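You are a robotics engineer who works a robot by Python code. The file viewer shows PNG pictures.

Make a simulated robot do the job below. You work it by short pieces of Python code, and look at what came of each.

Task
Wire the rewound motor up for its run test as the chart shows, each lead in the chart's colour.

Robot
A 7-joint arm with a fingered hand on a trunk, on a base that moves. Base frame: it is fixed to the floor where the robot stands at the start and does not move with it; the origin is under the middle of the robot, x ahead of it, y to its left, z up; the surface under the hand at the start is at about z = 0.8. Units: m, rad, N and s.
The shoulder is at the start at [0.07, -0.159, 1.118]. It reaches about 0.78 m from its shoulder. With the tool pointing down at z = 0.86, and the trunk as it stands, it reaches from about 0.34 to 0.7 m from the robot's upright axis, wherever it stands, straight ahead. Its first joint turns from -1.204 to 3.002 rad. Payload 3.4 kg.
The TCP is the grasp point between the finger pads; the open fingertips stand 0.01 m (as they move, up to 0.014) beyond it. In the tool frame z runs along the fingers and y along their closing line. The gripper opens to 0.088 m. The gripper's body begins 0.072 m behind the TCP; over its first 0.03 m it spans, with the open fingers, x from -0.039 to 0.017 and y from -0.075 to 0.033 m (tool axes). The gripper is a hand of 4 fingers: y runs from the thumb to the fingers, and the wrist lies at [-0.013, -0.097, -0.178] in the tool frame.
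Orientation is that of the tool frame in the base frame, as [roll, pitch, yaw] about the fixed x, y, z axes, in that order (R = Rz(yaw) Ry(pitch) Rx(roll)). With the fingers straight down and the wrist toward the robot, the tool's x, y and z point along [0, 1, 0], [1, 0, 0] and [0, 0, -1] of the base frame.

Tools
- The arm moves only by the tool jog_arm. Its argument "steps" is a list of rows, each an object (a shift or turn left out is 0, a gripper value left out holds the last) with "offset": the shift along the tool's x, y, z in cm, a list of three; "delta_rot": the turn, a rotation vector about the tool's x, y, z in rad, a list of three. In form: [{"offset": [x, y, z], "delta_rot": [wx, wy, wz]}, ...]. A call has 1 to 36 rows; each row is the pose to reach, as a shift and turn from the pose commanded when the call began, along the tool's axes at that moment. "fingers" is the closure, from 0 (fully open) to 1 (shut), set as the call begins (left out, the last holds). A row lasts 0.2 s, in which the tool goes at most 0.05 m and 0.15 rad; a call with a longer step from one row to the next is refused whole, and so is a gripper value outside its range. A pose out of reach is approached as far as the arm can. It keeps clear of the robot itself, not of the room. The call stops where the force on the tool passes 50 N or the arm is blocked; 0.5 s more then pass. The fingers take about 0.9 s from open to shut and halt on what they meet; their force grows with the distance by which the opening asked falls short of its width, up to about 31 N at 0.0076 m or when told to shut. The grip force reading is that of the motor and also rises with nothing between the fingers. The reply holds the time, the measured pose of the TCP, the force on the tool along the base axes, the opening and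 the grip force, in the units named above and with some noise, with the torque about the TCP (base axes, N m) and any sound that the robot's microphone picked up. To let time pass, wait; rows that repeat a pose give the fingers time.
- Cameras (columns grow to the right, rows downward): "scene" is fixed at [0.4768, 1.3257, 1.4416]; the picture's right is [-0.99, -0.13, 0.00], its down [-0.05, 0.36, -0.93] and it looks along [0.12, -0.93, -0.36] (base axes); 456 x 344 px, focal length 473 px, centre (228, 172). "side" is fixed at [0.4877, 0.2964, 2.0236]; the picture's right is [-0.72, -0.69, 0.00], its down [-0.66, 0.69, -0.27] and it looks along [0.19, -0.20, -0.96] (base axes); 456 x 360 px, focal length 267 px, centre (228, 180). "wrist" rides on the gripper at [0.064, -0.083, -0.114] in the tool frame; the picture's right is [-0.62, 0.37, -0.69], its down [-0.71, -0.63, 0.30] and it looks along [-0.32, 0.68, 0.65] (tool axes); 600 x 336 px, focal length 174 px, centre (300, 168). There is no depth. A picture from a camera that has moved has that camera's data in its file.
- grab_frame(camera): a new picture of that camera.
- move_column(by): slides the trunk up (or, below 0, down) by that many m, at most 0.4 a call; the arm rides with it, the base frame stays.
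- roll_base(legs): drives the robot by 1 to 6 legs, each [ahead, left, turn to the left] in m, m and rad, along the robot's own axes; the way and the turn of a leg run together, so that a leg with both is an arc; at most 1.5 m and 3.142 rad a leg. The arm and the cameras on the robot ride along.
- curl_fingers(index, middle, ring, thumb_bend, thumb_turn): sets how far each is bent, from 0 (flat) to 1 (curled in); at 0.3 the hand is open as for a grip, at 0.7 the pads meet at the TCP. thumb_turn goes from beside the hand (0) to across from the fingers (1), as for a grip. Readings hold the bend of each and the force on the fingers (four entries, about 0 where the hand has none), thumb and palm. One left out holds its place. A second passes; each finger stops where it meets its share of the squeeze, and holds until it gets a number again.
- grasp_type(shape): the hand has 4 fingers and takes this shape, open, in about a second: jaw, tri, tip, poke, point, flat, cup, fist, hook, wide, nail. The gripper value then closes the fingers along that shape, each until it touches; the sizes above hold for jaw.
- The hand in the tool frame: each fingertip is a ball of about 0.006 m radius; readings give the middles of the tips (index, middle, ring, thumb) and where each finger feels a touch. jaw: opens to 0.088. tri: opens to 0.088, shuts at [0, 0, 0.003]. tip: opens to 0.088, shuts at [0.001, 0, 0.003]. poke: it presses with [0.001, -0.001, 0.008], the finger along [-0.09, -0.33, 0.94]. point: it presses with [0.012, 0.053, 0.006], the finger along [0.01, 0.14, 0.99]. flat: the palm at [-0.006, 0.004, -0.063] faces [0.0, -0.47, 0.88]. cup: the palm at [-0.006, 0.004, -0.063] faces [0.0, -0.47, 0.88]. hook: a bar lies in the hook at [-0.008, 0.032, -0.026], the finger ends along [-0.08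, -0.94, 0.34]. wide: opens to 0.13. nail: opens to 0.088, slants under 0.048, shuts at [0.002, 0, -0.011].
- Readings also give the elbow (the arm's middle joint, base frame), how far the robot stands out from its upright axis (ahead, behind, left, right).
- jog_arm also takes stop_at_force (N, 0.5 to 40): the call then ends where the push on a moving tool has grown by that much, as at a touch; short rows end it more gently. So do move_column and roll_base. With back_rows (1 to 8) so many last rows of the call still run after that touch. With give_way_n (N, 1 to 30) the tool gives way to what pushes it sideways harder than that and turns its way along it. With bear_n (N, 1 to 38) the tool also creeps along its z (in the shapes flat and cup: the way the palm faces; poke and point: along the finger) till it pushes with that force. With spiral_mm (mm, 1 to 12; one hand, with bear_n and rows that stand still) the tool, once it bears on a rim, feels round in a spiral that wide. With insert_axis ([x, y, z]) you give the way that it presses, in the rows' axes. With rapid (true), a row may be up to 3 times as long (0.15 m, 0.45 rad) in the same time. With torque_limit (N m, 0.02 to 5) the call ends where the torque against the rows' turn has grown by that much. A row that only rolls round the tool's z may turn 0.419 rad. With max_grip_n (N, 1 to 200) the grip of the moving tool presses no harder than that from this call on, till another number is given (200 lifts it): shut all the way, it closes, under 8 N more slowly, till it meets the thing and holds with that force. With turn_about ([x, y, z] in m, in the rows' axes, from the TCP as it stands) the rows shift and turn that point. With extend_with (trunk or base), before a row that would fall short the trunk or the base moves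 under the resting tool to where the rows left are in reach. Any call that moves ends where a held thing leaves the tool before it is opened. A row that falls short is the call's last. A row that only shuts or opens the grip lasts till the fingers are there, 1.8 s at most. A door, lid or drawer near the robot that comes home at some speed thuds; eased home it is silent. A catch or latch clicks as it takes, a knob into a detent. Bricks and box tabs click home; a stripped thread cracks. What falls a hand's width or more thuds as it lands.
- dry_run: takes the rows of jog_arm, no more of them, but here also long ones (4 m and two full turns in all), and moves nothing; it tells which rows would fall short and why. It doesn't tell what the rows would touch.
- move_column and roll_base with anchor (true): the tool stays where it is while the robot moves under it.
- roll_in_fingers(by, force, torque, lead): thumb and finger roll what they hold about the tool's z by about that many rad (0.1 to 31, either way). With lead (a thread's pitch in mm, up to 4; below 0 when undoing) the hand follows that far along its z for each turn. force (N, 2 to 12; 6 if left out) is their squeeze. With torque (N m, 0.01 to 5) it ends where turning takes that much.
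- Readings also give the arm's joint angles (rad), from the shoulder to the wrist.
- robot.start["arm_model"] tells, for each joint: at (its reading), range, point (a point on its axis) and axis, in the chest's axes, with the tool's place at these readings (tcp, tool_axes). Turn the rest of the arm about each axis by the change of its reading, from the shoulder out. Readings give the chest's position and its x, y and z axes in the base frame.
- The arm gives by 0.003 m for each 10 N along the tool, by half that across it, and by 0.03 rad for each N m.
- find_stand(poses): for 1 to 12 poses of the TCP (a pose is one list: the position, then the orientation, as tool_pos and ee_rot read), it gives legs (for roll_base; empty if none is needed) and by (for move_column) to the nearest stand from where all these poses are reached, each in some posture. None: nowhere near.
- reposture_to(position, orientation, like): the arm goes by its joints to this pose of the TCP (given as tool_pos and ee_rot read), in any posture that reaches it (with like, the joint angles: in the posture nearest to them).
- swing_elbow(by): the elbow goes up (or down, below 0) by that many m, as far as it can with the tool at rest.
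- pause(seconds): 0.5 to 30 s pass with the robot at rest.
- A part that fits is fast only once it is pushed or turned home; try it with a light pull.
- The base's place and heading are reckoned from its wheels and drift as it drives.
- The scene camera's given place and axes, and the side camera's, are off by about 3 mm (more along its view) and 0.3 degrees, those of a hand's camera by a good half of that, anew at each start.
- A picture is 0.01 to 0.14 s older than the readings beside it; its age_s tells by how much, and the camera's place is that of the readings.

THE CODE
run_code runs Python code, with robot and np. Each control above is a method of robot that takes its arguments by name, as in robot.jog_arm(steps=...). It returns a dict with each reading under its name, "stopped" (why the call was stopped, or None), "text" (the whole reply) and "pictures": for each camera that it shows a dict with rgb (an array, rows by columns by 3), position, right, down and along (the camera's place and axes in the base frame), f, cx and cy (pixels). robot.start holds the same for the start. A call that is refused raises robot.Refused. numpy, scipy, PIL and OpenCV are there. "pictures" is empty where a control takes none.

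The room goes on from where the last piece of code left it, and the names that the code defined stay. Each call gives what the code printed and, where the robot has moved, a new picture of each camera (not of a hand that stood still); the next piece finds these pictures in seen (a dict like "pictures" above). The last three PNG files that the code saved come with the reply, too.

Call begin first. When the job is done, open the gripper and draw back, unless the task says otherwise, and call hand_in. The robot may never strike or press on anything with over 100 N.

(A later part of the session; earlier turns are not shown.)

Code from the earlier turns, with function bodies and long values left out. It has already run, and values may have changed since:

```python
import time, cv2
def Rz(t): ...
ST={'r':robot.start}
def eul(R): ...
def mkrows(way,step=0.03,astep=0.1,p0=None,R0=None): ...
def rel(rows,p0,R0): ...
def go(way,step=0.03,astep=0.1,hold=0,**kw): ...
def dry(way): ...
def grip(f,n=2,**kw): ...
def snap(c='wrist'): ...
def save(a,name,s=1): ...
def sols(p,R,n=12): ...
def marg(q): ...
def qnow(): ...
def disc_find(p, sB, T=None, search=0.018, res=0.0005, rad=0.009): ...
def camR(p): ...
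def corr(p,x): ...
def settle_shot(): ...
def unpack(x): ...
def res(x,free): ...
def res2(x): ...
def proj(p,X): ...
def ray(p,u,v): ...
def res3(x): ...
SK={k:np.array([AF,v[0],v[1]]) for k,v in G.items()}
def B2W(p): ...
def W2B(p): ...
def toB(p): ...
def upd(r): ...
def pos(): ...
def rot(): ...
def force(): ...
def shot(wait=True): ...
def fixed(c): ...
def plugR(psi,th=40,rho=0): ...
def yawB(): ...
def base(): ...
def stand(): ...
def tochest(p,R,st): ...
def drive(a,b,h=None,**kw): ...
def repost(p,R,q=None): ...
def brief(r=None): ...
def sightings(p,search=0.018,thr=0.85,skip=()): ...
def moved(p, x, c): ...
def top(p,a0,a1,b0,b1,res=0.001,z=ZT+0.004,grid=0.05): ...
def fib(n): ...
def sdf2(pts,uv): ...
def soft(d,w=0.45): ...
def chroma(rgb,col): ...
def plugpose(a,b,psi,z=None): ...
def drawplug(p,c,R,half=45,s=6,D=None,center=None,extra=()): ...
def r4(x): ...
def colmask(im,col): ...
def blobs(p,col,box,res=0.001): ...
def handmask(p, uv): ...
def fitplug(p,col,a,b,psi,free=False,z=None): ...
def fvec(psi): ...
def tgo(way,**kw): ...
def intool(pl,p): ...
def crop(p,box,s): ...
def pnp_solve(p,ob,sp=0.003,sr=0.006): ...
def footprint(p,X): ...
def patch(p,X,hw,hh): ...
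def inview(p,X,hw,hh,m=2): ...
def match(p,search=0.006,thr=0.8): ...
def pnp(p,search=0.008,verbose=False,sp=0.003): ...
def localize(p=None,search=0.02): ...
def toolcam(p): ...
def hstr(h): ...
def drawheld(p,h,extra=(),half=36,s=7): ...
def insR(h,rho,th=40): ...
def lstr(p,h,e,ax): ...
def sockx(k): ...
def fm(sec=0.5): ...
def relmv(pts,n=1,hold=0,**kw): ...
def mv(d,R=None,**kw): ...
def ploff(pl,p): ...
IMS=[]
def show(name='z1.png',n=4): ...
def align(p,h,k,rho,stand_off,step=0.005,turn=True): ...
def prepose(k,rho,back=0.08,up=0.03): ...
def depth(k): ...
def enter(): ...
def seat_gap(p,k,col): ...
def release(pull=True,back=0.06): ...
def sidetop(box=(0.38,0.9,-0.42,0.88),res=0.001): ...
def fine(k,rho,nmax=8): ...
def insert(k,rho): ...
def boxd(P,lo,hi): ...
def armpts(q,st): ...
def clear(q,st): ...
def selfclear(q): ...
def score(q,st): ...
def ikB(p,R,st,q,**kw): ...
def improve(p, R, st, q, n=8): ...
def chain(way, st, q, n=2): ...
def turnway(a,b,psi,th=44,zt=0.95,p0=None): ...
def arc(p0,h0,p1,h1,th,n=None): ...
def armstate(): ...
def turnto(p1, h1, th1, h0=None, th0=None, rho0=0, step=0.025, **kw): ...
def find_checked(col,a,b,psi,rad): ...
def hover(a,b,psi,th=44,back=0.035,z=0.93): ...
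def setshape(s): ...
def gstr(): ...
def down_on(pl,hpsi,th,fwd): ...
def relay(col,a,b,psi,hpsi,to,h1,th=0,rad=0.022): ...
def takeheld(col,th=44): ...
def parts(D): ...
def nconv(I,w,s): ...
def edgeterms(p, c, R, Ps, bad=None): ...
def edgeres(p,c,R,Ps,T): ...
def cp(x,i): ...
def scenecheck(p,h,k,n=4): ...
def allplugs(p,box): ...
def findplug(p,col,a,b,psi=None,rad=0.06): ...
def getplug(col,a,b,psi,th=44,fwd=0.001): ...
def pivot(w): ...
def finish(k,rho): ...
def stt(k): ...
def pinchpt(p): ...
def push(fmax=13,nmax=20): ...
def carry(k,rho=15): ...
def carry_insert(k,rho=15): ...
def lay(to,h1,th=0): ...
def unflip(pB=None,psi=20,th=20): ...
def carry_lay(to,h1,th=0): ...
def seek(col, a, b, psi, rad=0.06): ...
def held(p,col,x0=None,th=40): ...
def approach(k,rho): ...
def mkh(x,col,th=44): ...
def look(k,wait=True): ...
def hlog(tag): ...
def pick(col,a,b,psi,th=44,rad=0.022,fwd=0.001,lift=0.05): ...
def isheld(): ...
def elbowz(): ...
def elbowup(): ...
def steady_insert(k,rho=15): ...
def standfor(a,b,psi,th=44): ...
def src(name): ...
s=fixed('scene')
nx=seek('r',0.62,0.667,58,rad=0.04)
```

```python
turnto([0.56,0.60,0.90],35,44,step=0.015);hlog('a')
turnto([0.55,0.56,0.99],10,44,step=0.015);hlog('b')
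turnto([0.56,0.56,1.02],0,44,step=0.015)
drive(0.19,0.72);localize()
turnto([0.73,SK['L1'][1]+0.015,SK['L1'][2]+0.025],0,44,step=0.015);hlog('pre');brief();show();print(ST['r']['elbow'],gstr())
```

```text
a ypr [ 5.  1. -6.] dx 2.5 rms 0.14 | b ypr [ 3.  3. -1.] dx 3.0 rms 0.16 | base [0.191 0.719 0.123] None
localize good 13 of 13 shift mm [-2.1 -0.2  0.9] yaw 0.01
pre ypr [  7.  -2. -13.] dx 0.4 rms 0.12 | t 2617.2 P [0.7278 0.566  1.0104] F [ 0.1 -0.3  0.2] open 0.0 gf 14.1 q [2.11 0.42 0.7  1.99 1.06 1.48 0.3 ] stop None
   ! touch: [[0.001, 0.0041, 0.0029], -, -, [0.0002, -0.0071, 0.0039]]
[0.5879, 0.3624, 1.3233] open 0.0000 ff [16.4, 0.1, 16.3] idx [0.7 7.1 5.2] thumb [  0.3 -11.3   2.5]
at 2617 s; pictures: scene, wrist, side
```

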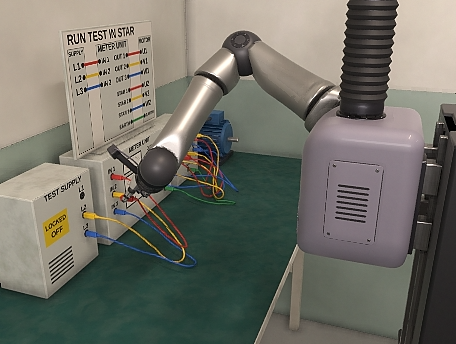

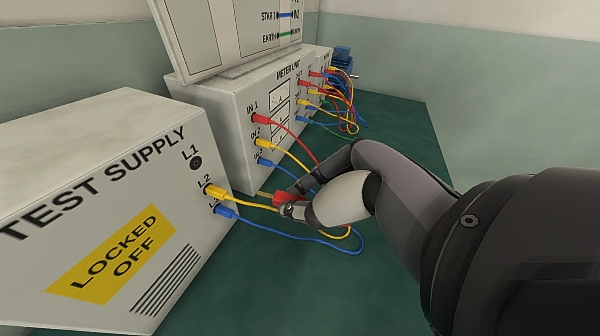

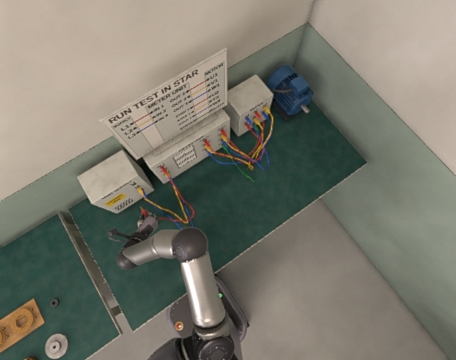

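```python
print(src('isheld'))
steady_insert('L1',15);brief();show()
```

```text
('lib18.py', "def isheld():\n    r=ST['r'];ft=np.array(r['fingertips']);return r['finger forces'][4]>3 and 0.014<ft[0,1]-ft[3,1]<0.026")
localize good 8 of 8 shift mm [1.3 0.9 2.4] yaw -0.14
held mm [ 1.8  0.7 -0.4] yaw/pitch/roll [  4.2 -18.3  -3.4] rms 0.27 F [-0.3 -0.6  0.2]
Traceback (most recent call last):
  File "code136", line 2, in <module>
    steady_insert('L1',15);brief();show()
    ~~~~~~~~~~~~~^^^^^^^^^
RuntimeError: plug skewed in the pinch
at 2627 s; pictures: scene, wrist, side, z1.png
```

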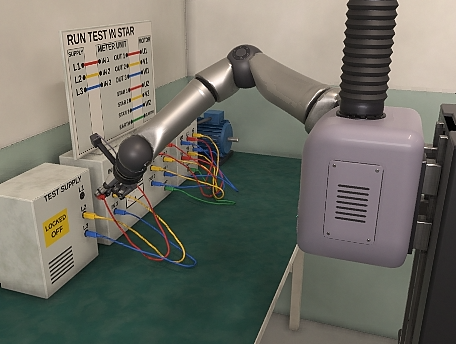

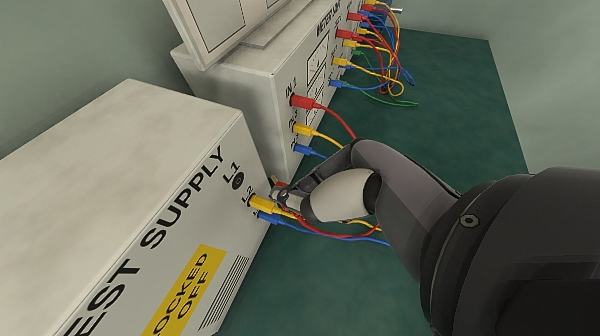

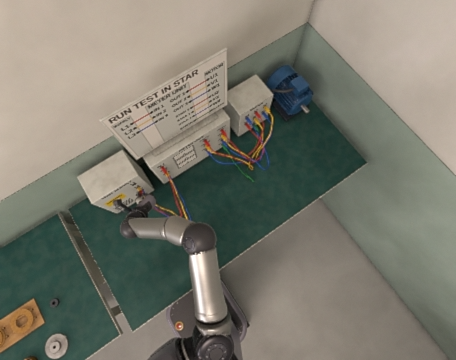

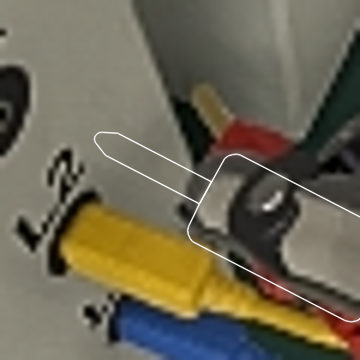

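```python
print(gstr(),isheld())
p=shot();save(crop(p,(230,150,350,250),7),'wrist_big.png');print(gstr())
```

```text
open 0.0000 ff [19.3, 0.1, 19.4] idx [1.6 2.8 3. ] thumb [14.1 -7.5  2. ] False
open 0.0000 ff [19.2, 0.0, 19.2] idx [1.6 2.8 3. ] thumb [14.1 -7.5  2. ]
at 2627 s; pictures: scene, wrist, side, wrist_big.png
```

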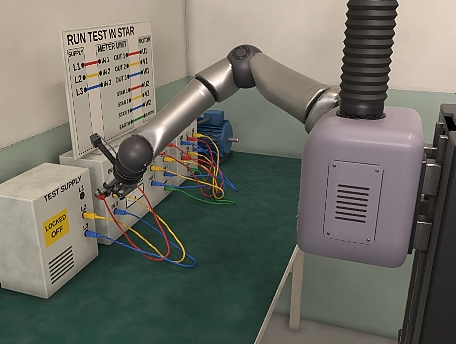

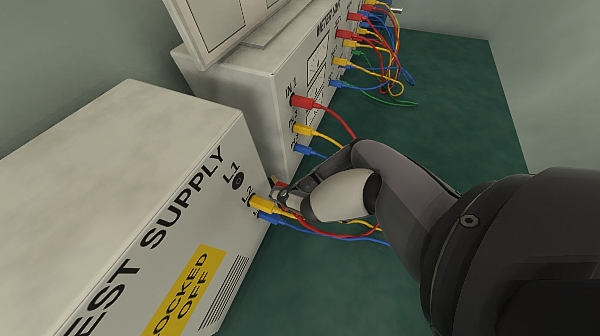

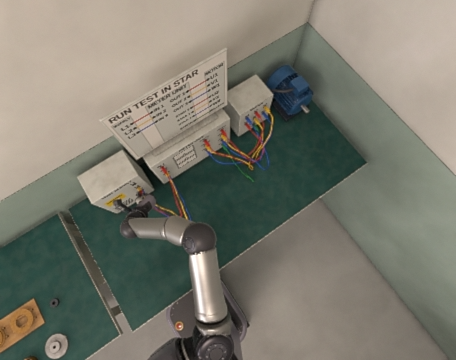

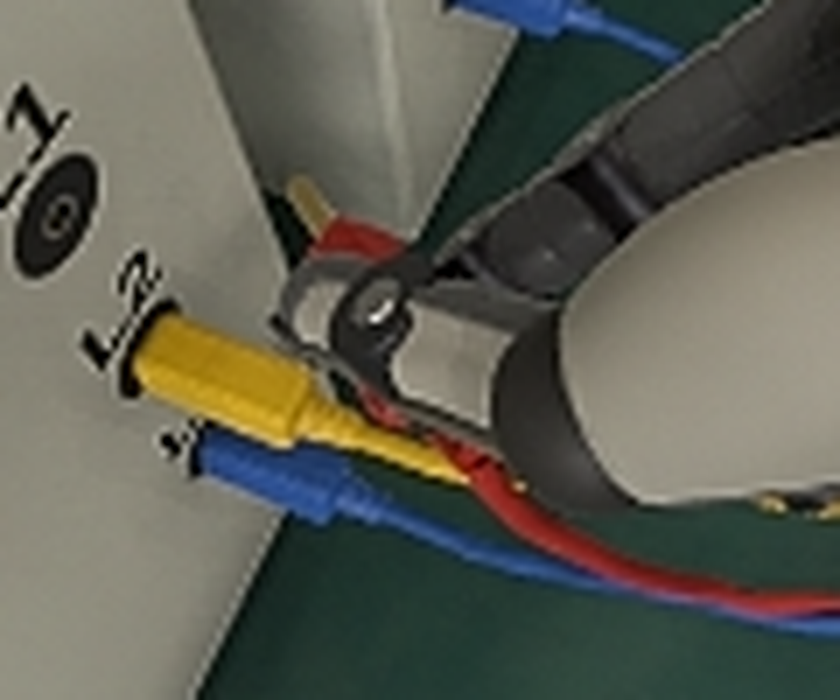

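```python
relmv([[-0.07,0.04,0.0]],8);print(gstr())
turnto([0.69,0.68,0.88],15,44,step=0.015);print(gstr())
turnto([0.69,0.68,0.835],15,44,step=0.012);print(gstr())
r=relmv([[0,0,-0.028]],16,stop_at_force=1.5);print(pos(),r['stopped'],gstr())
brief()
```

```text
open 0.0000 ff [17.4, 0.0, 17.4] idx [1.7 4.1 4.1] thumb [14.1 -5.6  2.3]
open 0.0000 ff [19.6, 0.0, 19.5] idx [1.5 2.8 4.5] thumb [14.1 -5.6  2.3]
open 0.0000 ff [19.8, 0.0, 19.6] idx [1.5 2.8 4.5] thumb [14.1 -5.6  2.3]
[0.6891 0.6764 0.809 ] stopped in row 16: the force on the tool changed by as much as was asked; the commanded pose now lies on the row's line, as far along as the tool got open 0.0000 ff [21.3, 0.0, 21.1] idx [1.8 3.  2.5] thumb [14.1 -5.6  1.7]
t 2637.2 P [0.6891 0.6764 0.809 ] F [-1.1 -0.3 -0.2] open 0.0 gf 14.9 q [1.54 0.02 0.6  1.67 0.73 1.43 0.58] stop stopped in row 16: the force on the tool changed by as much as was asked; the commanded pose now lies on the row's line, as far along as the tool got
   ! touch: [[0.0021, 0.0044, 0.0013], -, -, [0.0109, -0.0038, 0.0022]]
   ! stopped in row 16: the force on the tool changed by as much as was asked; the commanded pose now lies on the row's line, as far along as the tool got
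at 2637 s; pictures: scene, wrist, side
```

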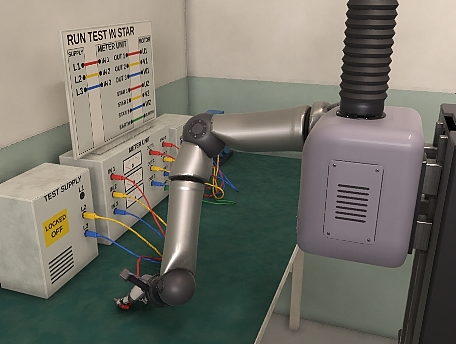

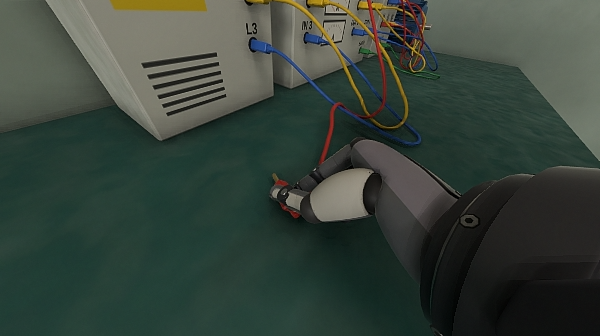

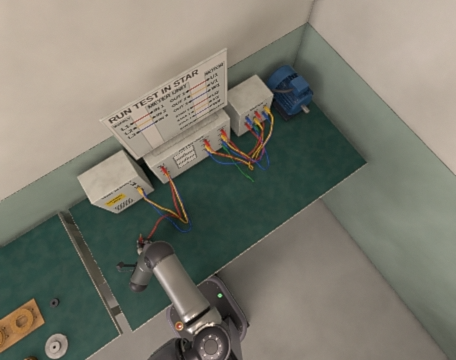

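```python
grip(0.7,4);relmv([[0,0,0.01],[0,0,0.07]],3);drive(0.11,0.72);localize()
p=shot();print(blobs(p,'r',(0.6,0.8,0.6,0.8)));save(top(p,0.55,0.87,0.35,0.8,res=0.0006),'top.png')
save(crop(fixed('scene'),(60,160,240,330),6),'scene_big.png');brief()
```

```text
base [0.106 0.722 0.049] None
localize good 9 of 9 shift mm [1.5 0.6 0.4] yaw -0.11
[(np.float64(0.690235679214402), np.float64(0.6757381342062191), np.float64(10.439337423060572))]
t 2643.5 P [0.6085 0.6786 0.8774] F [ 0.3 -0.3  0.1] open 0.0256 gf 0.0 q [1.73 0.09 0.67 1.87 0.81 1.48 0.54] stop None
at 2644 s; pictures: scene, wrist, side, top.png, scene_big.png
```

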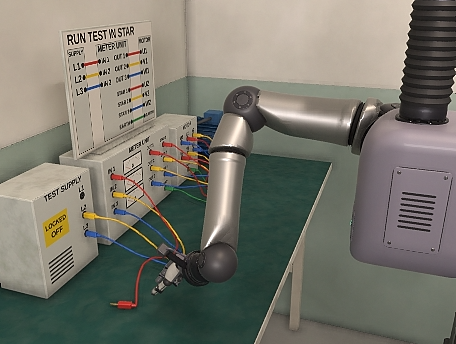

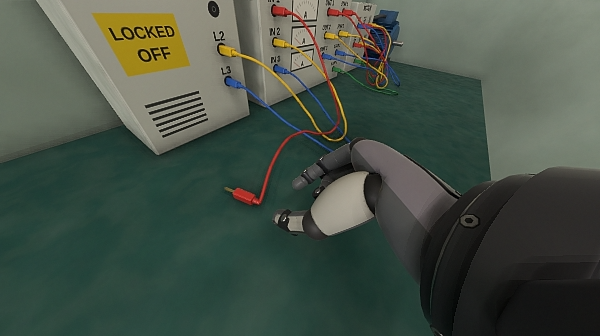

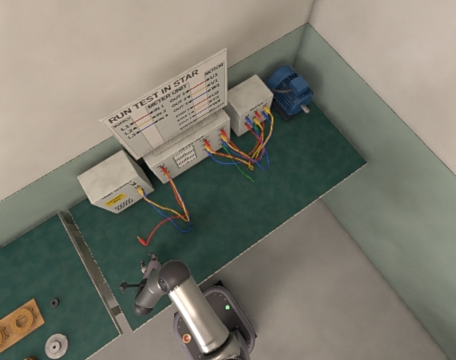

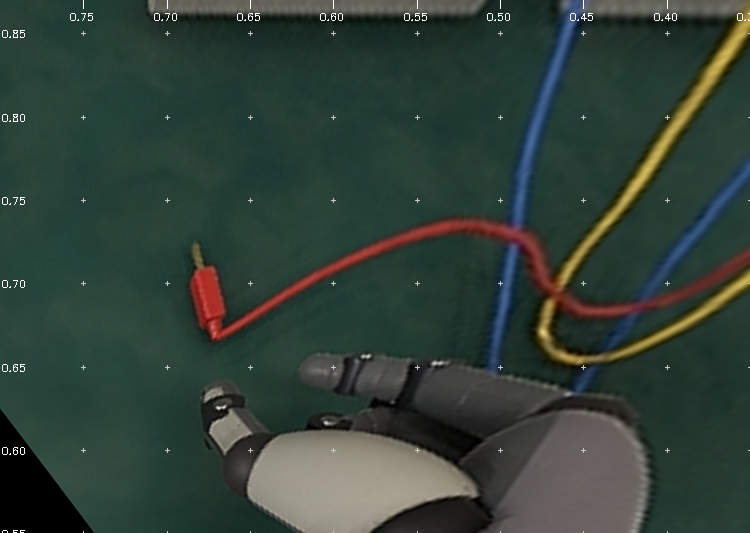

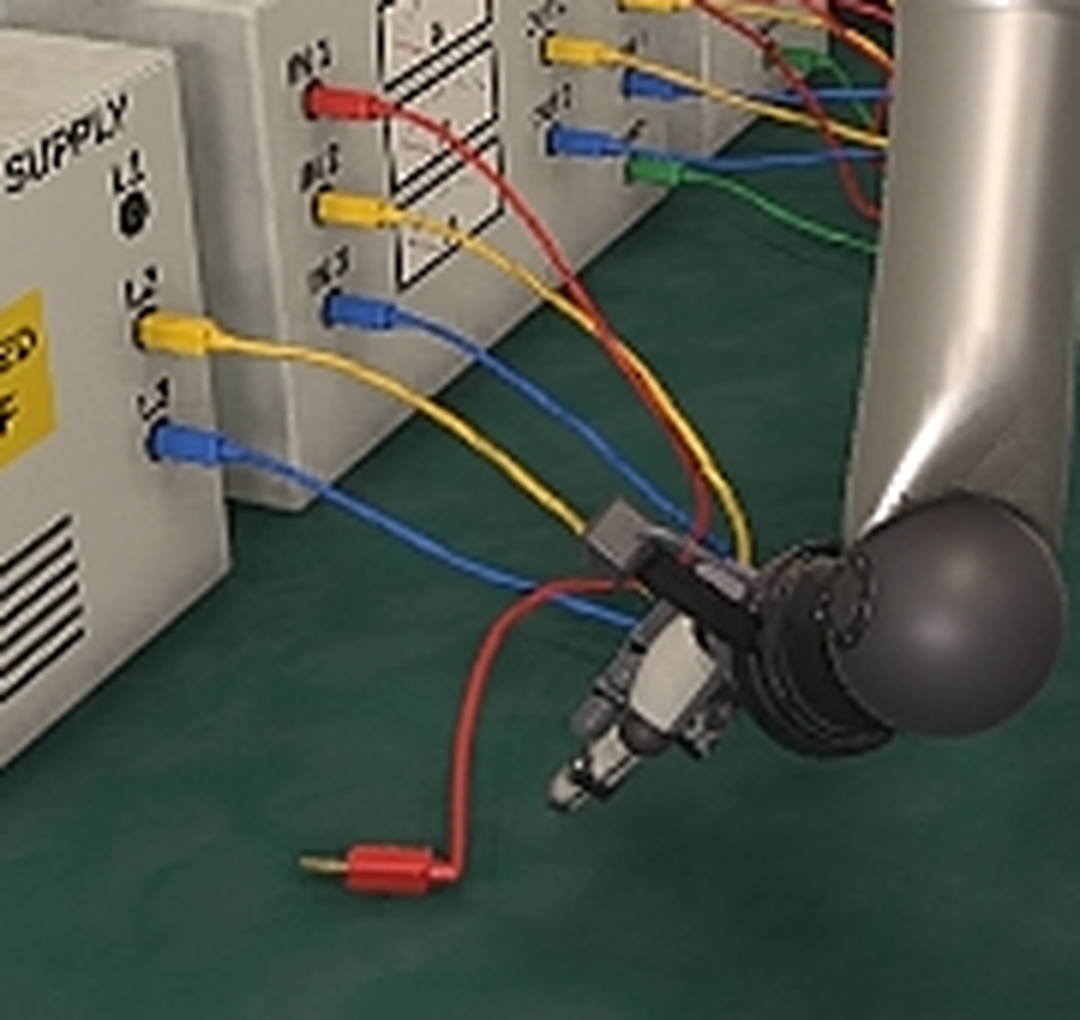

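```python
mv([0,0,0.04]);setshape('tri');hover(0.690,0.676,10,0,back=0.025)
pl=find_checked('r',0.690,0.676,10,0.022);down_on(pl,pl['psi'],0,-0.002);ST['h']=pl['psi']
r=grip(1.0,4,max_grip_n=7);r=relmv([[0,0,0.01],[0,0,0.04]],3);print(isheld(),gstr())
if isheld():
    turnto([0.57,0.64,0.86],40,0,step=0.015)
    turnto([0.53,0.56,0.86],40,0,step=0.015)
    turnto([0.53,0.56,0.825],40,0,step=0.015)
    turnto([0.68,0.66,0.825],35,0,step=0.012);print(isheld(),gstr())
    r=relmv([[0,0,-0.02]],13,stop_at_force=1.5);print('laid',pos(),r['stopped'])
    grip(0.7,3);relmv([[0,0,0.01],[0,0,0.07]],3)
brief();show()
save(crop(fixed('scene'),(60,160,240,330),5),'scene_big.png')
```

```text
plug r [0.69   0.6765] 13.7 rms 0.11
down: off mm [-3.4 -1.2  0.3] dyaw 2.3 F [0.2 0.2 0. ] clear 0.066 self 0.148 marg 0.28
True open 0.0090 ff [3.5, 3.0, 6.4] idx [7.  8.6 2.8] thumb [  0.  -12.3   2.2]
True open 0.0090 ff [3.4, 2.9, 6.3] idx [7.  8.6 2.8] thumb [  0.  -12.3   2.2]
laid [0.681  0.6585 0.8092] stopped in row 13: the force on the tool changed by as much as was asked; the commanded pose now lies on the row's line, as far along as the tool got
t 2678.1 P [0.6804 0.6584 0.8791] F [0.1 0.3 0.1] open 0.0275 gf 0.1 q [ 1.75  0.11  0.76  1.32  1.38  1.23 -0.87] stop None
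at 2678 s; pictures: scene, wrist, side, z1.png, scene_big.png
```

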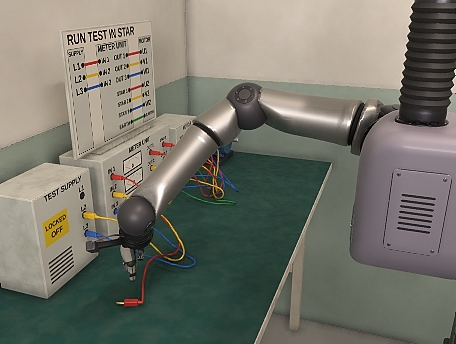

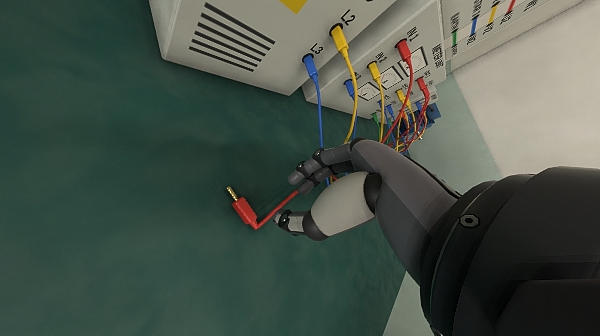

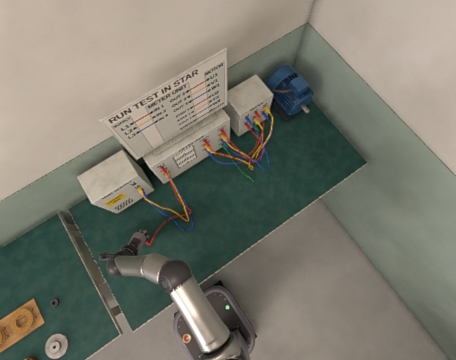

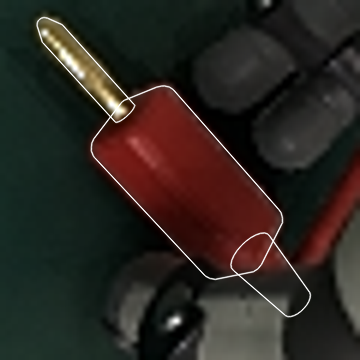

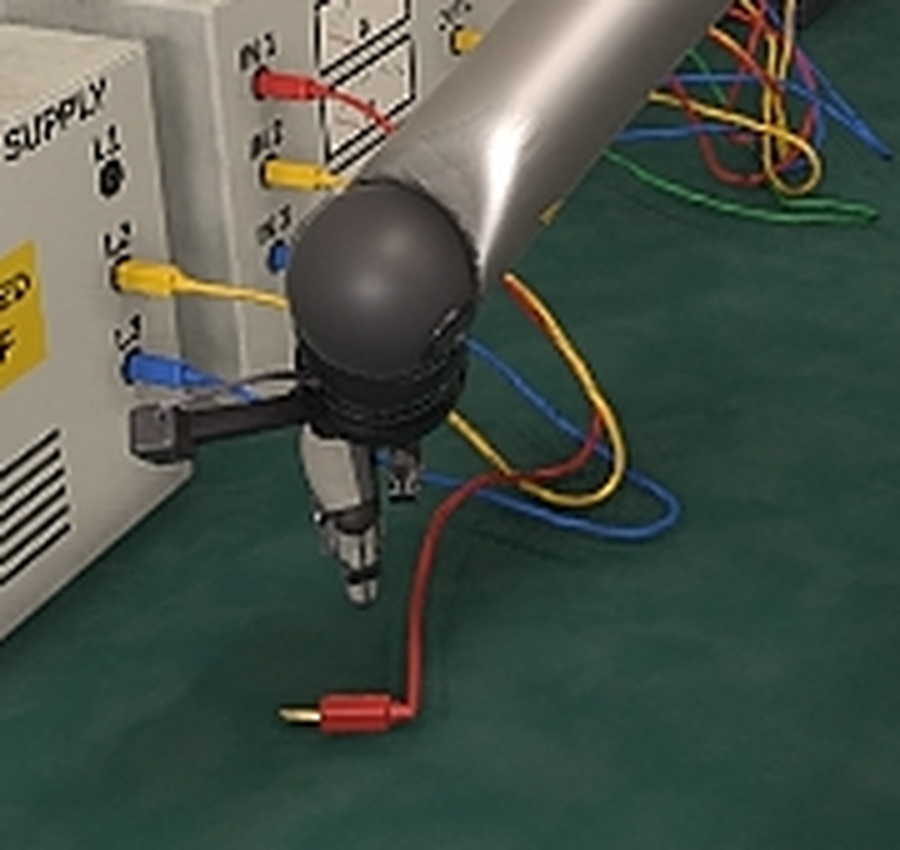

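```python
nx=relay('r',0.68,0.658,32,32,(0.65,0.69),75,rad=0.03,fwd=-0.001)
nx=seek('r',*nx,rad=0.04);print(nx,armstate());show()
save(crop(fixed('scene'),(60,160,240,330),5),'scene_big.png')
```

```text
plug r [0.6817 0.6642] 21.2 rms 0.11
down: off mm [-2.6 -0.4  1.3] dyaw 0.7 F [-0.2 -0.1 -0. ] clear 0.067 self 0.158 marg 0.37
laid z 0.8101 stop True
seek [0.646 0.693] 73 rms 0.11
(np.float64(0.6463260879202806), np.float64(0.6932199381195747), np.float64(73.24908522993917)) clear 0.076 self 0.219 marg 0.68
at 2708 s; pictures: scene, wrist, side, z1.png, scene_big.png
```

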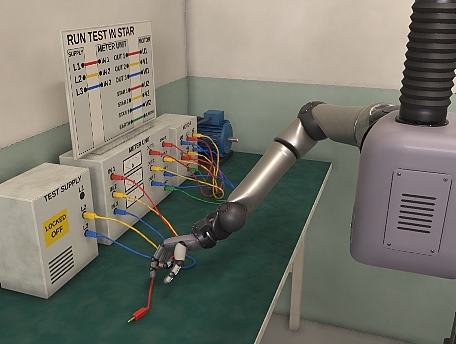

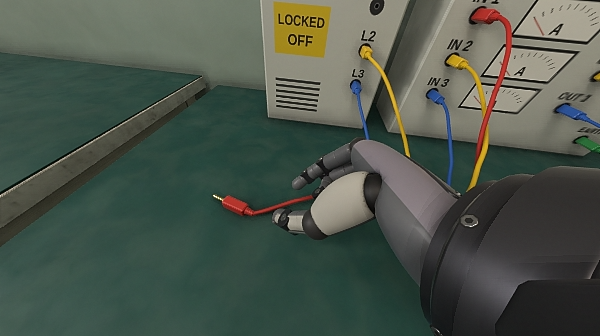

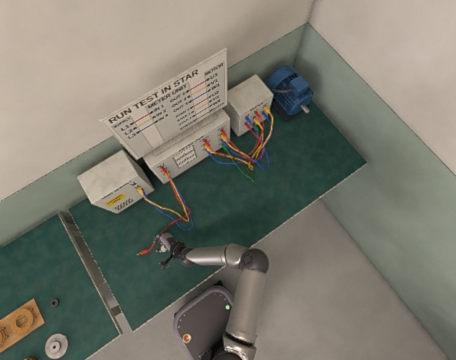

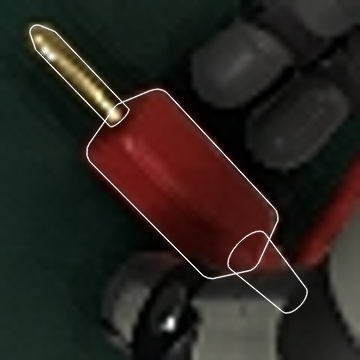

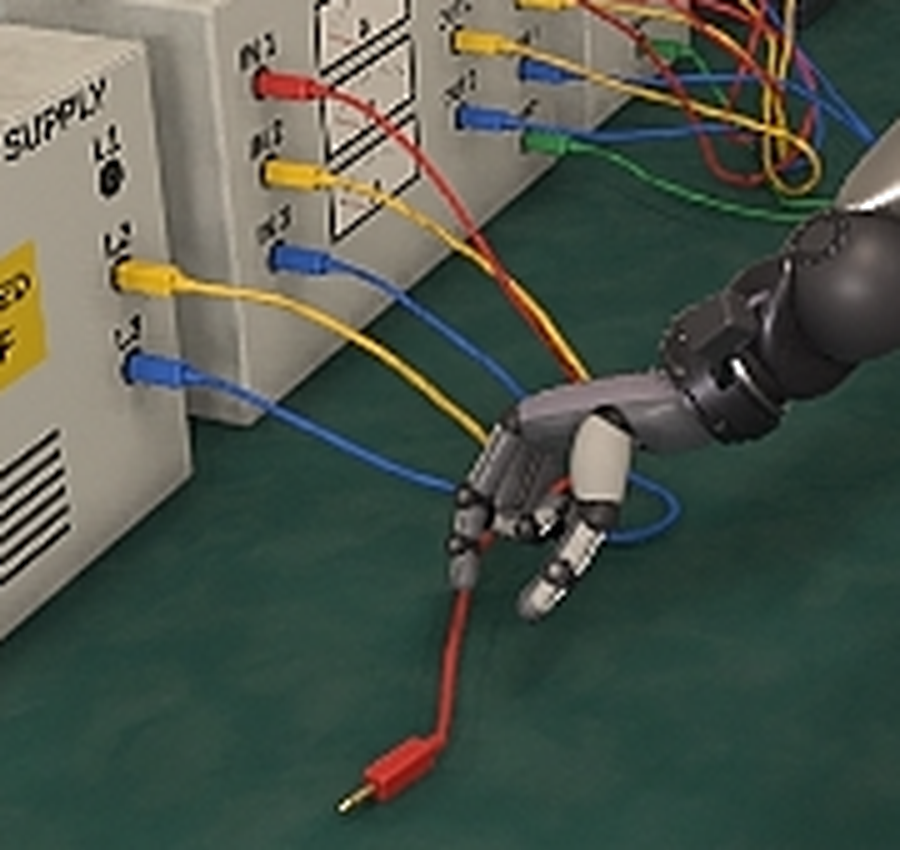

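```python
t=open('lib31.py').read().replace("ST['h']=pl['psi']\n","ST['h']=pl['psi']\n    ds=[]\n    for i in range(3):\n        p=shot();q=fitplug(p,col,*pl['c'][:2],pl['psi']);ds.append(ploff(q,p)[0])\n    d=np.mean(ds,0);print('mean off',(d*1000).round(1),force().round(1))\n    if d[2]>0.0022: relmv([[0,0,0.0014-d[2]]],3,stop_at_force=1.5)\n")
open('lib33.py','w').write(t+'\n');exec(t)
getplug('r',*nx);brief()
for i in range(3):
    upd(robot.pause(seconds=1.0));hlog(str(i));print(gstr())
show()
```

```text
plug r [0.6467 0.6927] 73.3 rms 0.11
down: off mm [0.4 0.9 3. ] dyaw 0.5 F [-0.3  0.3  0.6] clear 0.027 self 0.199 marg 0.88
mean off [0.5 0.9 3.1] [0.  0.3 0.6]
scissor [np.float64(-0.3), np.float64(1.4), np.float64(-0.2), np.float64(1.8)]
held mm [ 0.9  0.6 -1.6] yaw/pitch/roll [ 2.5  1.9 -0.7] rms 0.17 open 0.0016 ff [14.5, 0.0, 14.4] idx [1.2 6.9 3.8] thumb [ -0.6 -12.1   2.1]
t 2727.5 P [0.645  0.6909 0.8612] F [-0.  -0.1 -0.4] open 0.0016 gf 13.9 q [ 1.42  0.75  1.    1.79 -0.1   0.58 -0.34] stop None
   ! touch: [[0.0002, 0.0046, 0.004], -, -, [0.0012, -0.0082, 0.0031]]
0 ypr [ 2.  2. -1.] dx 1.8 rms 0.17 | open 0.0016 ff [14.3, 0.1, 14.4] idx [1.2 6.9 3.8] thumb [ -0.6 -12.1   2.1]
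1 ypr [ 3.  2. -1.] dx 1.8 rms 0.17 | open 0.0016 ff [14.5, 0.0, 14.3] idx [1.2 6.9 3.8] thumb [ -0.6 -12.1   2.1]
2 ypr [-2.  5.  4.] dx 0.3 rms 0.18 | open 0.0009 ff [14.8, 0.0, 14.7] idx [1.2 6.9 3.8] thumb [  0.9 -11.9   2.8]
at 2732 s; pictures: scene, wrist, side, z1.png
```

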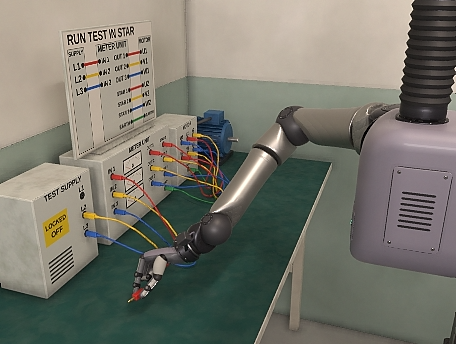

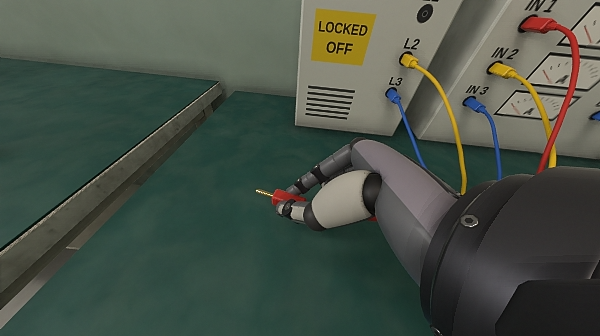

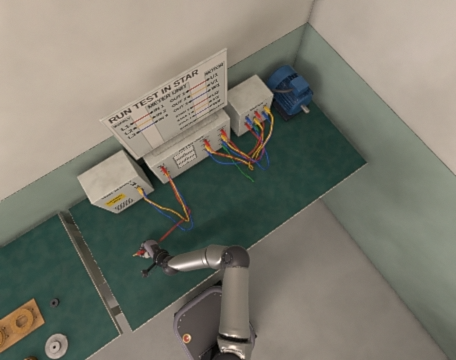

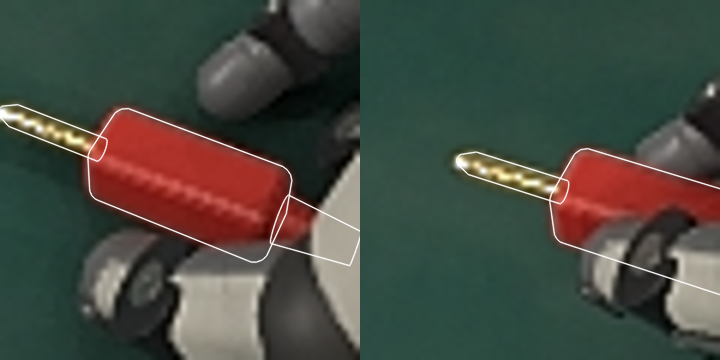

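```python
relmv([[0,0,-0.035]],5)
r=relmv([[0,0,-0.02]],13,stop_at_force=1.5);print(pos(),bool(r['stopped']),gstr())
grip(0.7,3);relmv([[0,0,0.01],[0,0,0.05]],3)
setshape('tri');setshape('tip')
exec(open('lib31.py').read())
nx=seek('r',*nx,rad=0.04)
getplug('r',*nx);brief()
for i in range(3):
    upd(robot.pause(seconds=1.0));hlog(str(i));print(gstr())
show()
```

```text
[0.6463 0.6912 0.8093] True open 0.0009 ff [16.2, 0.0, 16.8] idx [2.6 5.5 3.4] thumb [  0.9 -11.9   2.8]
seek [0.647 0.694] 86 rms 0.11
plug r [0.6484 0.6955] 85.9 rms 0.11
down: off mm [ 0.7 -0.3  2.9] dyaw 0.7 F [ 0.4 -0.4  1.3] clear 0.026 self 0.199 marg 1.00
scissor [np.float64(0.8), np.float64(0.8), np.float64(1.7), np.float64(-1.3)]
held mm [ 0.3 -0.1  1.5] yaw/pitch/roll [-5.   1.3  3.3] rms 0.17 open 0.0056 ff [13.7, 0.0, 13.7] idx [0.9 8.9 3.2] thumb [ 2.5 -9.5  2.2]
t 2764.2 P [0.6504 0.6951 0.8593] F [-0.3  0.2 -0.1] open 0.0056 gf 14.2 q [ 1.46  0.74  0.96  1.66 -0.27  0.27 -0.26] stop None
   ! touch: [[0.0013, 0.0063, 0.0039], -, -, [0.0023, -0.0054, 0.0026]]
0 ypr [-4.  4.  4.] dx 0.1 rms 0.18 | open 0.0055 ff [13.5, 0.0, 13.5] idx [1.4 9.1 3.3] thumb [  1.3 -10.2   3.2]
1 ypr [-4.  3.  4.] dx 0.1 rms 0.17 | open 0.0055 ff [13.6, 0.0, 13.5] idx [1.4 9.1 3.3] thumb [  1.3 -10.2   3.2]
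2 ypr [-1.  3.  1.] dx -0.5 rms 0.2 | open 0.0059 ff [14.0, 0.0, 14.1] idx [1.4 9.1 3.3] thumb [ 1.9 -9.5  2.7]
at 2769 s; pictures: scene, wrist, side, z1.png
```

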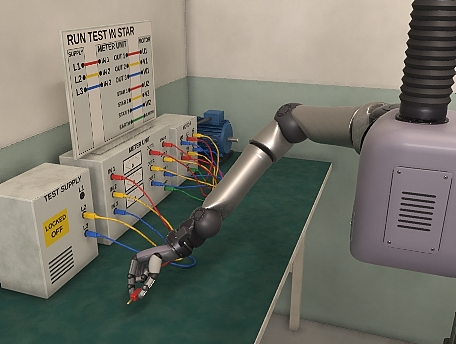

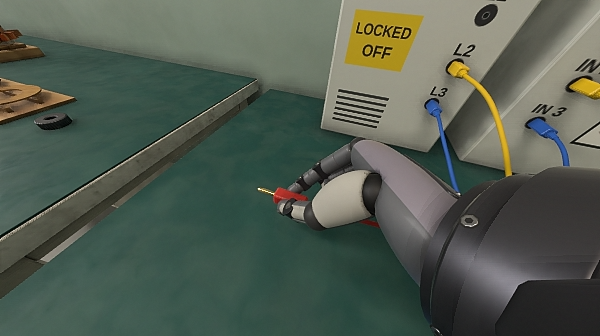

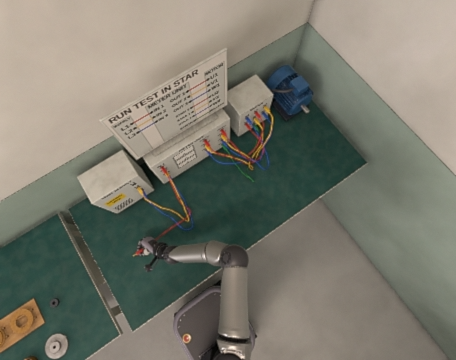

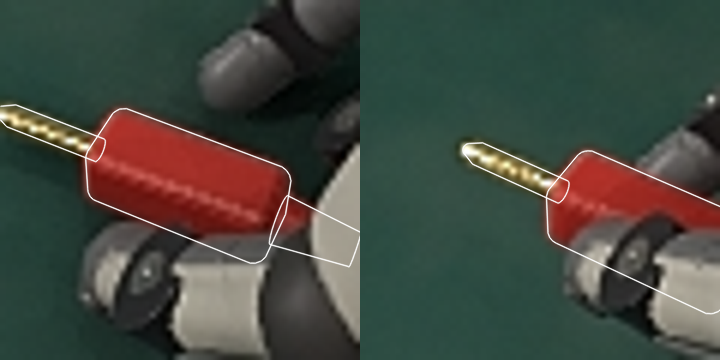

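```python
turnto([0.58,0.62,0.90],55,44,step=0.015);hlog('a')
turnto([0.56,0.57,0.99],20,44,step=0.015);hlog('b')
turnto([0.58,0.56,1.02],0,44,step=0.015)
drive(0.19,0.72);localize()
turnto([0.73,SK['L1'][1]+0.015,SK['L1'][2]+0.025],0,44,step=0.015);hlog('pre');brief();show();print(ST['r']['elbow'],gstr())
```

```text
a ypr [ 4.  2. -5.] dx 3.0 rms 0.17 | b ypr [-3. -5.  1.] dx -1.8 rms 0.14 | base [0.187 0.719 0.057] None
localize good 14 of 14 shift mm [-0.4  0.4  2.1] yaw 0.32
pre ypr [-0. -5. -2.] dx -0.6 rms 0.11 | t 2781.2 P [0.7295 0.5657 1.0133] F [ 0.6 -0.  -0.2] open 0.0057 gf 13.4 q [1.83 0.61 1.02 1.98 0.84 1.72 0.12] stop None
   ! touch: [[0.0022, 0.0051, 0.0035], -, -, [0.0029, -0.0068, 0.0027]]
[0.5809, 0.3183, 1.2554] open 0.0057 ff [12.7, 0.0, 12.8] idx [2.1 7.8 3. ] thumb [  2.7 -10.3   2.9]
at 2781 s; pictures: scene, wrist, side
```

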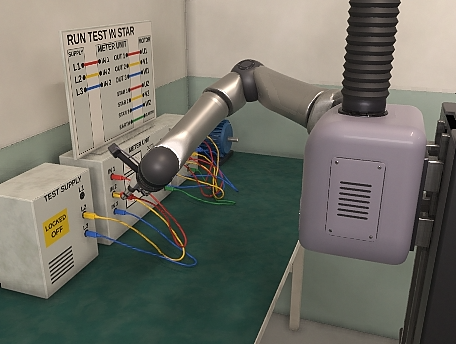

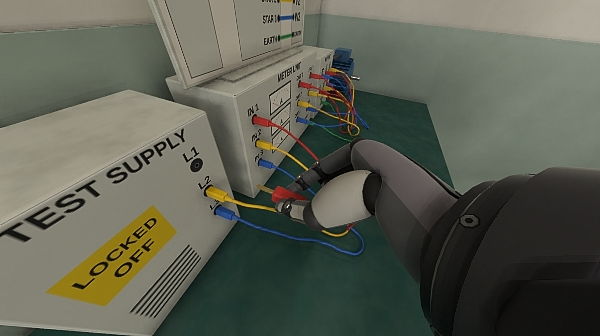

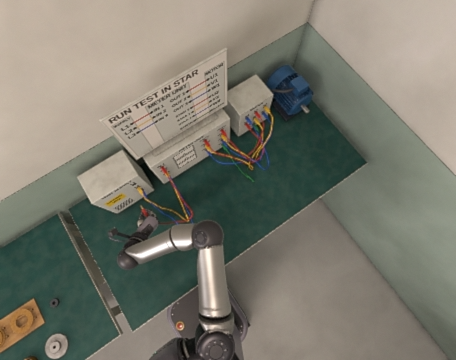

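```python
upd(robot.swing_elbow(by=0.06));hlog('e')
steady_insert('L1',15);brief();show()
```

```text
e ypr [-1. -3. -1.] dx -0.6 rms 0.11 | localize good 8 of 8 shift mm [0.3 1.4 1.7] yaw -0.27
held mm [1.1 0.5 1.8] yaw/pitch/roll [-0.4 -5.5 -6.3] rms 0.12 F [-0.2 -0.2 -0.6]
held mm [1.1 0.5 1.5] yaw/pitch/roll [-0.8 -5.4 -3. ] rms 0.12 F [ 0.1 -0.1 -0.6]
fine -6.5,0.1,2.1/1,2 -3.3,-0.0,-0.5/0,1 -3.3,-0.1,-0.6/0,1 | held mm [1.  0.1 1.1] yaw/pitch/roll [ 0.1 -6.5 21. ] rms 0.13 pnp 3 cam a 0.803
enter [6.8 1.2 1.3] [-2.   0.6  0. ] 
pnp: few 0
pnp: few 1
pnp: few 1
push depth/F(off): 9/3,1.1,0.5(1) 13/3,-0.7,0.2(1) 14/6,-0.3,1.2(1) 15/7,-0.3,1.1(1) 16/9,-0.3,0.9(0) 19/10,0.6,-0.0(1) 21/10,0.9,0.6(1) 22/11,-0.4,0.4(1) 22/13,0.3,-0.2(1) 22/14,-0.9,-0.6(1)
pnp: few 1
released L1 pull N 2.5 gap mm -1.6 pnp 1
t 2826.7 P [0.7918 0.5392 1.0329] F [-0.7 -0.7  0. ] open 0.0259 gf 0.0 q [ 2.11  0.61  0.78  1.75  1.19  1.19 -0.06] stop None
at 2827 s; pictures: scene, wrist, side, z1.png
```

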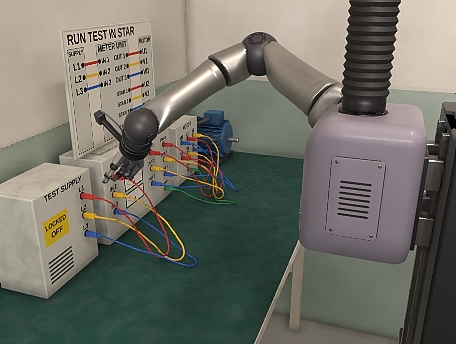

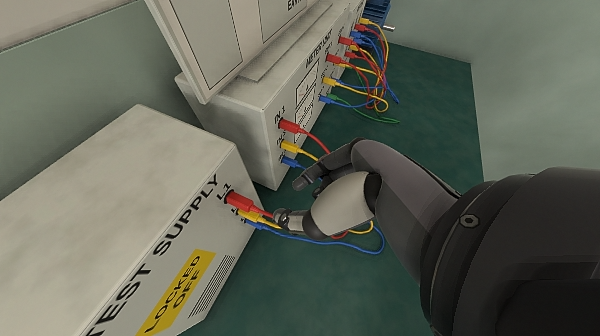

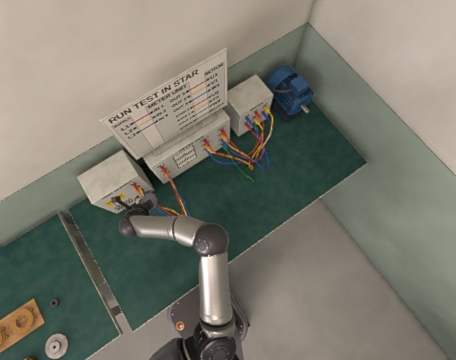

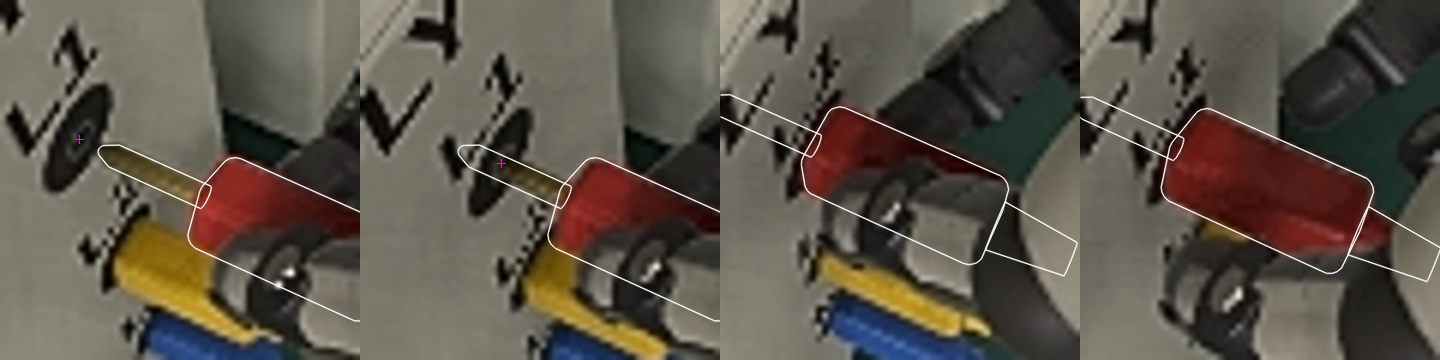

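```python
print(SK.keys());print(src('seat_gap')[1]);print(src('pnp')[1])
ST['h']=0;mv([-0.03,0.02,0.02])
def check(keys,name):
    p=pnp(shot(),sp=0.0015);out=[]
    for k,col in keys:
        try:
            g,R,c=seat_gap(p,k,col)
        except Exception as e:
            g=np.nan
        u=proj(p,np.array([SK[k]-[0.012,0,0]]))[0];d=np.linalg.norm(SK[k]-p['position']);hw=int(max(16,174*0.035/d))
        im=np.array(p['rgb'])[max(0,int(u[1])-hw):int(u[1])+hw,max(0,int(u[0])-hw):int(u[0])+hw]
        im=cv2.resize(im,(360,360),interpolation=cv2.INTER_CUBIC) if im.size else np.zeros((360,360,3),np.uint8)
        im=np.ascontiguousarray(im);cv2.putText(im,f'{k} {g*1000:.1f}',(5,25),0,0.8,(255,255,255),2);IMS.append(im);out.append(f'{k}:{g*1000:.1f}')
    print(out,'pnp',p.get('n'));show(name,3)
turnto([0.77,0.60,1.00],0,44,step=0.012,stop_at_force=4)
check([('L1','r'),('L2','y'),('L3','b'),('IN1','r'),('IN2','y'),('IN3','b')],'z1.png');brief()
```

```text
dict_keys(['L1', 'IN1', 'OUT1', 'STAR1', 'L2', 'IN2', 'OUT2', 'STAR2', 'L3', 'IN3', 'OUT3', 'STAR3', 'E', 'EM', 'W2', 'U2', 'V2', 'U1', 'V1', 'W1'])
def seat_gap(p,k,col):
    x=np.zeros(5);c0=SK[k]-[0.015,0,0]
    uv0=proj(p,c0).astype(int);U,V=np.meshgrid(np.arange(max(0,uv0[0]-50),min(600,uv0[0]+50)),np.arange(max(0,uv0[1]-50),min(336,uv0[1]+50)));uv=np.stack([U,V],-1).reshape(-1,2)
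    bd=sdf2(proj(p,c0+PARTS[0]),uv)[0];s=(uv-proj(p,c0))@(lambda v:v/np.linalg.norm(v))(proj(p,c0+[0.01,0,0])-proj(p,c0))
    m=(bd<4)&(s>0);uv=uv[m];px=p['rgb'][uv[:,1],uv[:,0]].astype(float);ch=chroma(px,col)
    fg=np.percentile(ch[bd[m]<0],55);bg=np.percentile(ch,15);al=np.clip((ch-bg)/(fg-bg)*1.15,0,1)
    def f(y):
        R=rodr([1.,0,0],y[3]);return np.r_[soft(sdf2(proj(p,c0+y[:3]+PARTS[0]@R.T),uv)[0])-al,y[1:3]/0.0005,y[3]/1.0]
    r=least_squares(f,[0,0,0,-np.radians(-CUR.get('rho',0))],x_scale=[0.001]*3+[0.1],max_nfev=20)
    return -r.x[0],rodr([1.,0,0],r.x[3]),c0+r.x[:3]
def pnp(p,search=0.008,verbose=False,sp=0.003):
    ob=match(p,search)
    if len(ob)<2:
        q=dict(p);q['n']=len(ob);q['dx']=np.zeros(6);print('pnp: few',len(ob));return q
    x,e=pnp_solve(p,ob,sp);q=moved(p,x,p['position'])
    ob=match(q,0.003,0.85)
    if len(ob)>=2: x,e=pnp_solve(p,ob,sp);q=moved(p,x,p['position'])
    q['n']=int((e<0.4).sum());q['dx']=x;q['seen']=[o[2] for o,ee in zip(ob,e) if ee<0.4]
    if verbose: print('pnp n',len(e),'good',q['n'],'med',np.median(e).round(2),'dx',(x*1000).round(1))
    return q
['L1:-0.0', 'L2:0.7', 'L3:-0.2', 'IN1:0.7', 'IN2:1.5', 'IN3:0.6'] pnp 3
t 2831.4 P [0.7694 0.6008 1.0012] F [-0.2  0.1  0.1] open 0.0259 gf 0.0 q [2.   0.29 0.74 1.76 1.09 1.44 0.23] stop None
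at 2831 s; pictures: scene, wrist, side, z1.png
```

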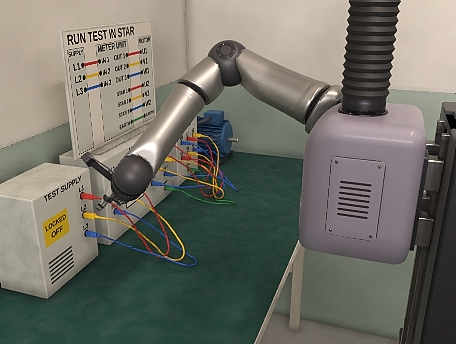

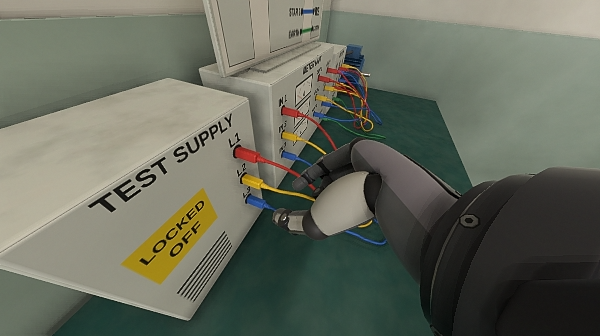

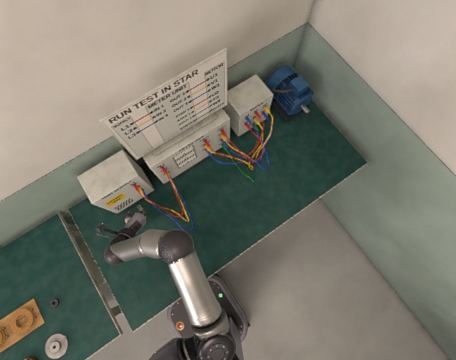

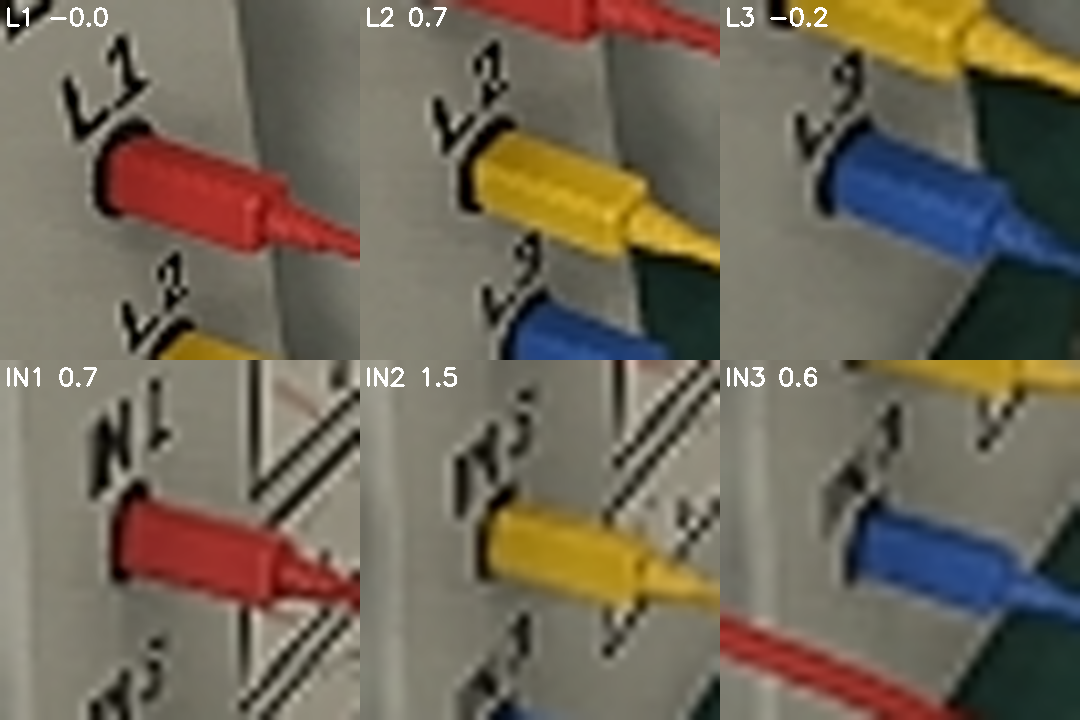

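```python
turnto([0.70,0.60,1.08],0,44,step=0.015);drive(0.17,0.44);localize()
turnto([0.74,0.27,1.03],0,44,step=0.015,stop_at_force=4)
turnto([0.775,0.25,0.99],0,44,step=0.012,stop_at_force=4)
check([('OUT1','r'),('OUT2','y'),('OUT3','b'),('STAR1','r'),('STAR2','y'),('STAR3','b'),('E','g')],'z1.png');brief()
```

```text
base [0.174 0.43  0.171] None
localize good 9 of 10 shift mm [0.5 1.9 0. ] yaw 0.33
['OUT1:-0.0', 'OUT2:0.2', 'OUT3:-0.5', 'STAR1:-0.8', 'STAR2:-0.4', 'STAR3:-1.7', 'E:-1.0'] pnp 5
t 2843.6 P [0.7749 0.2506 0.9899] F [-0.1  0.3 -0.1] open 0.0259 gf 0.1 q [1.99 0.43 0.66 1.73 0.99 1.34 0.17] stop None
at 2844 s; pictures: scene, wrist, side, z1.png
```

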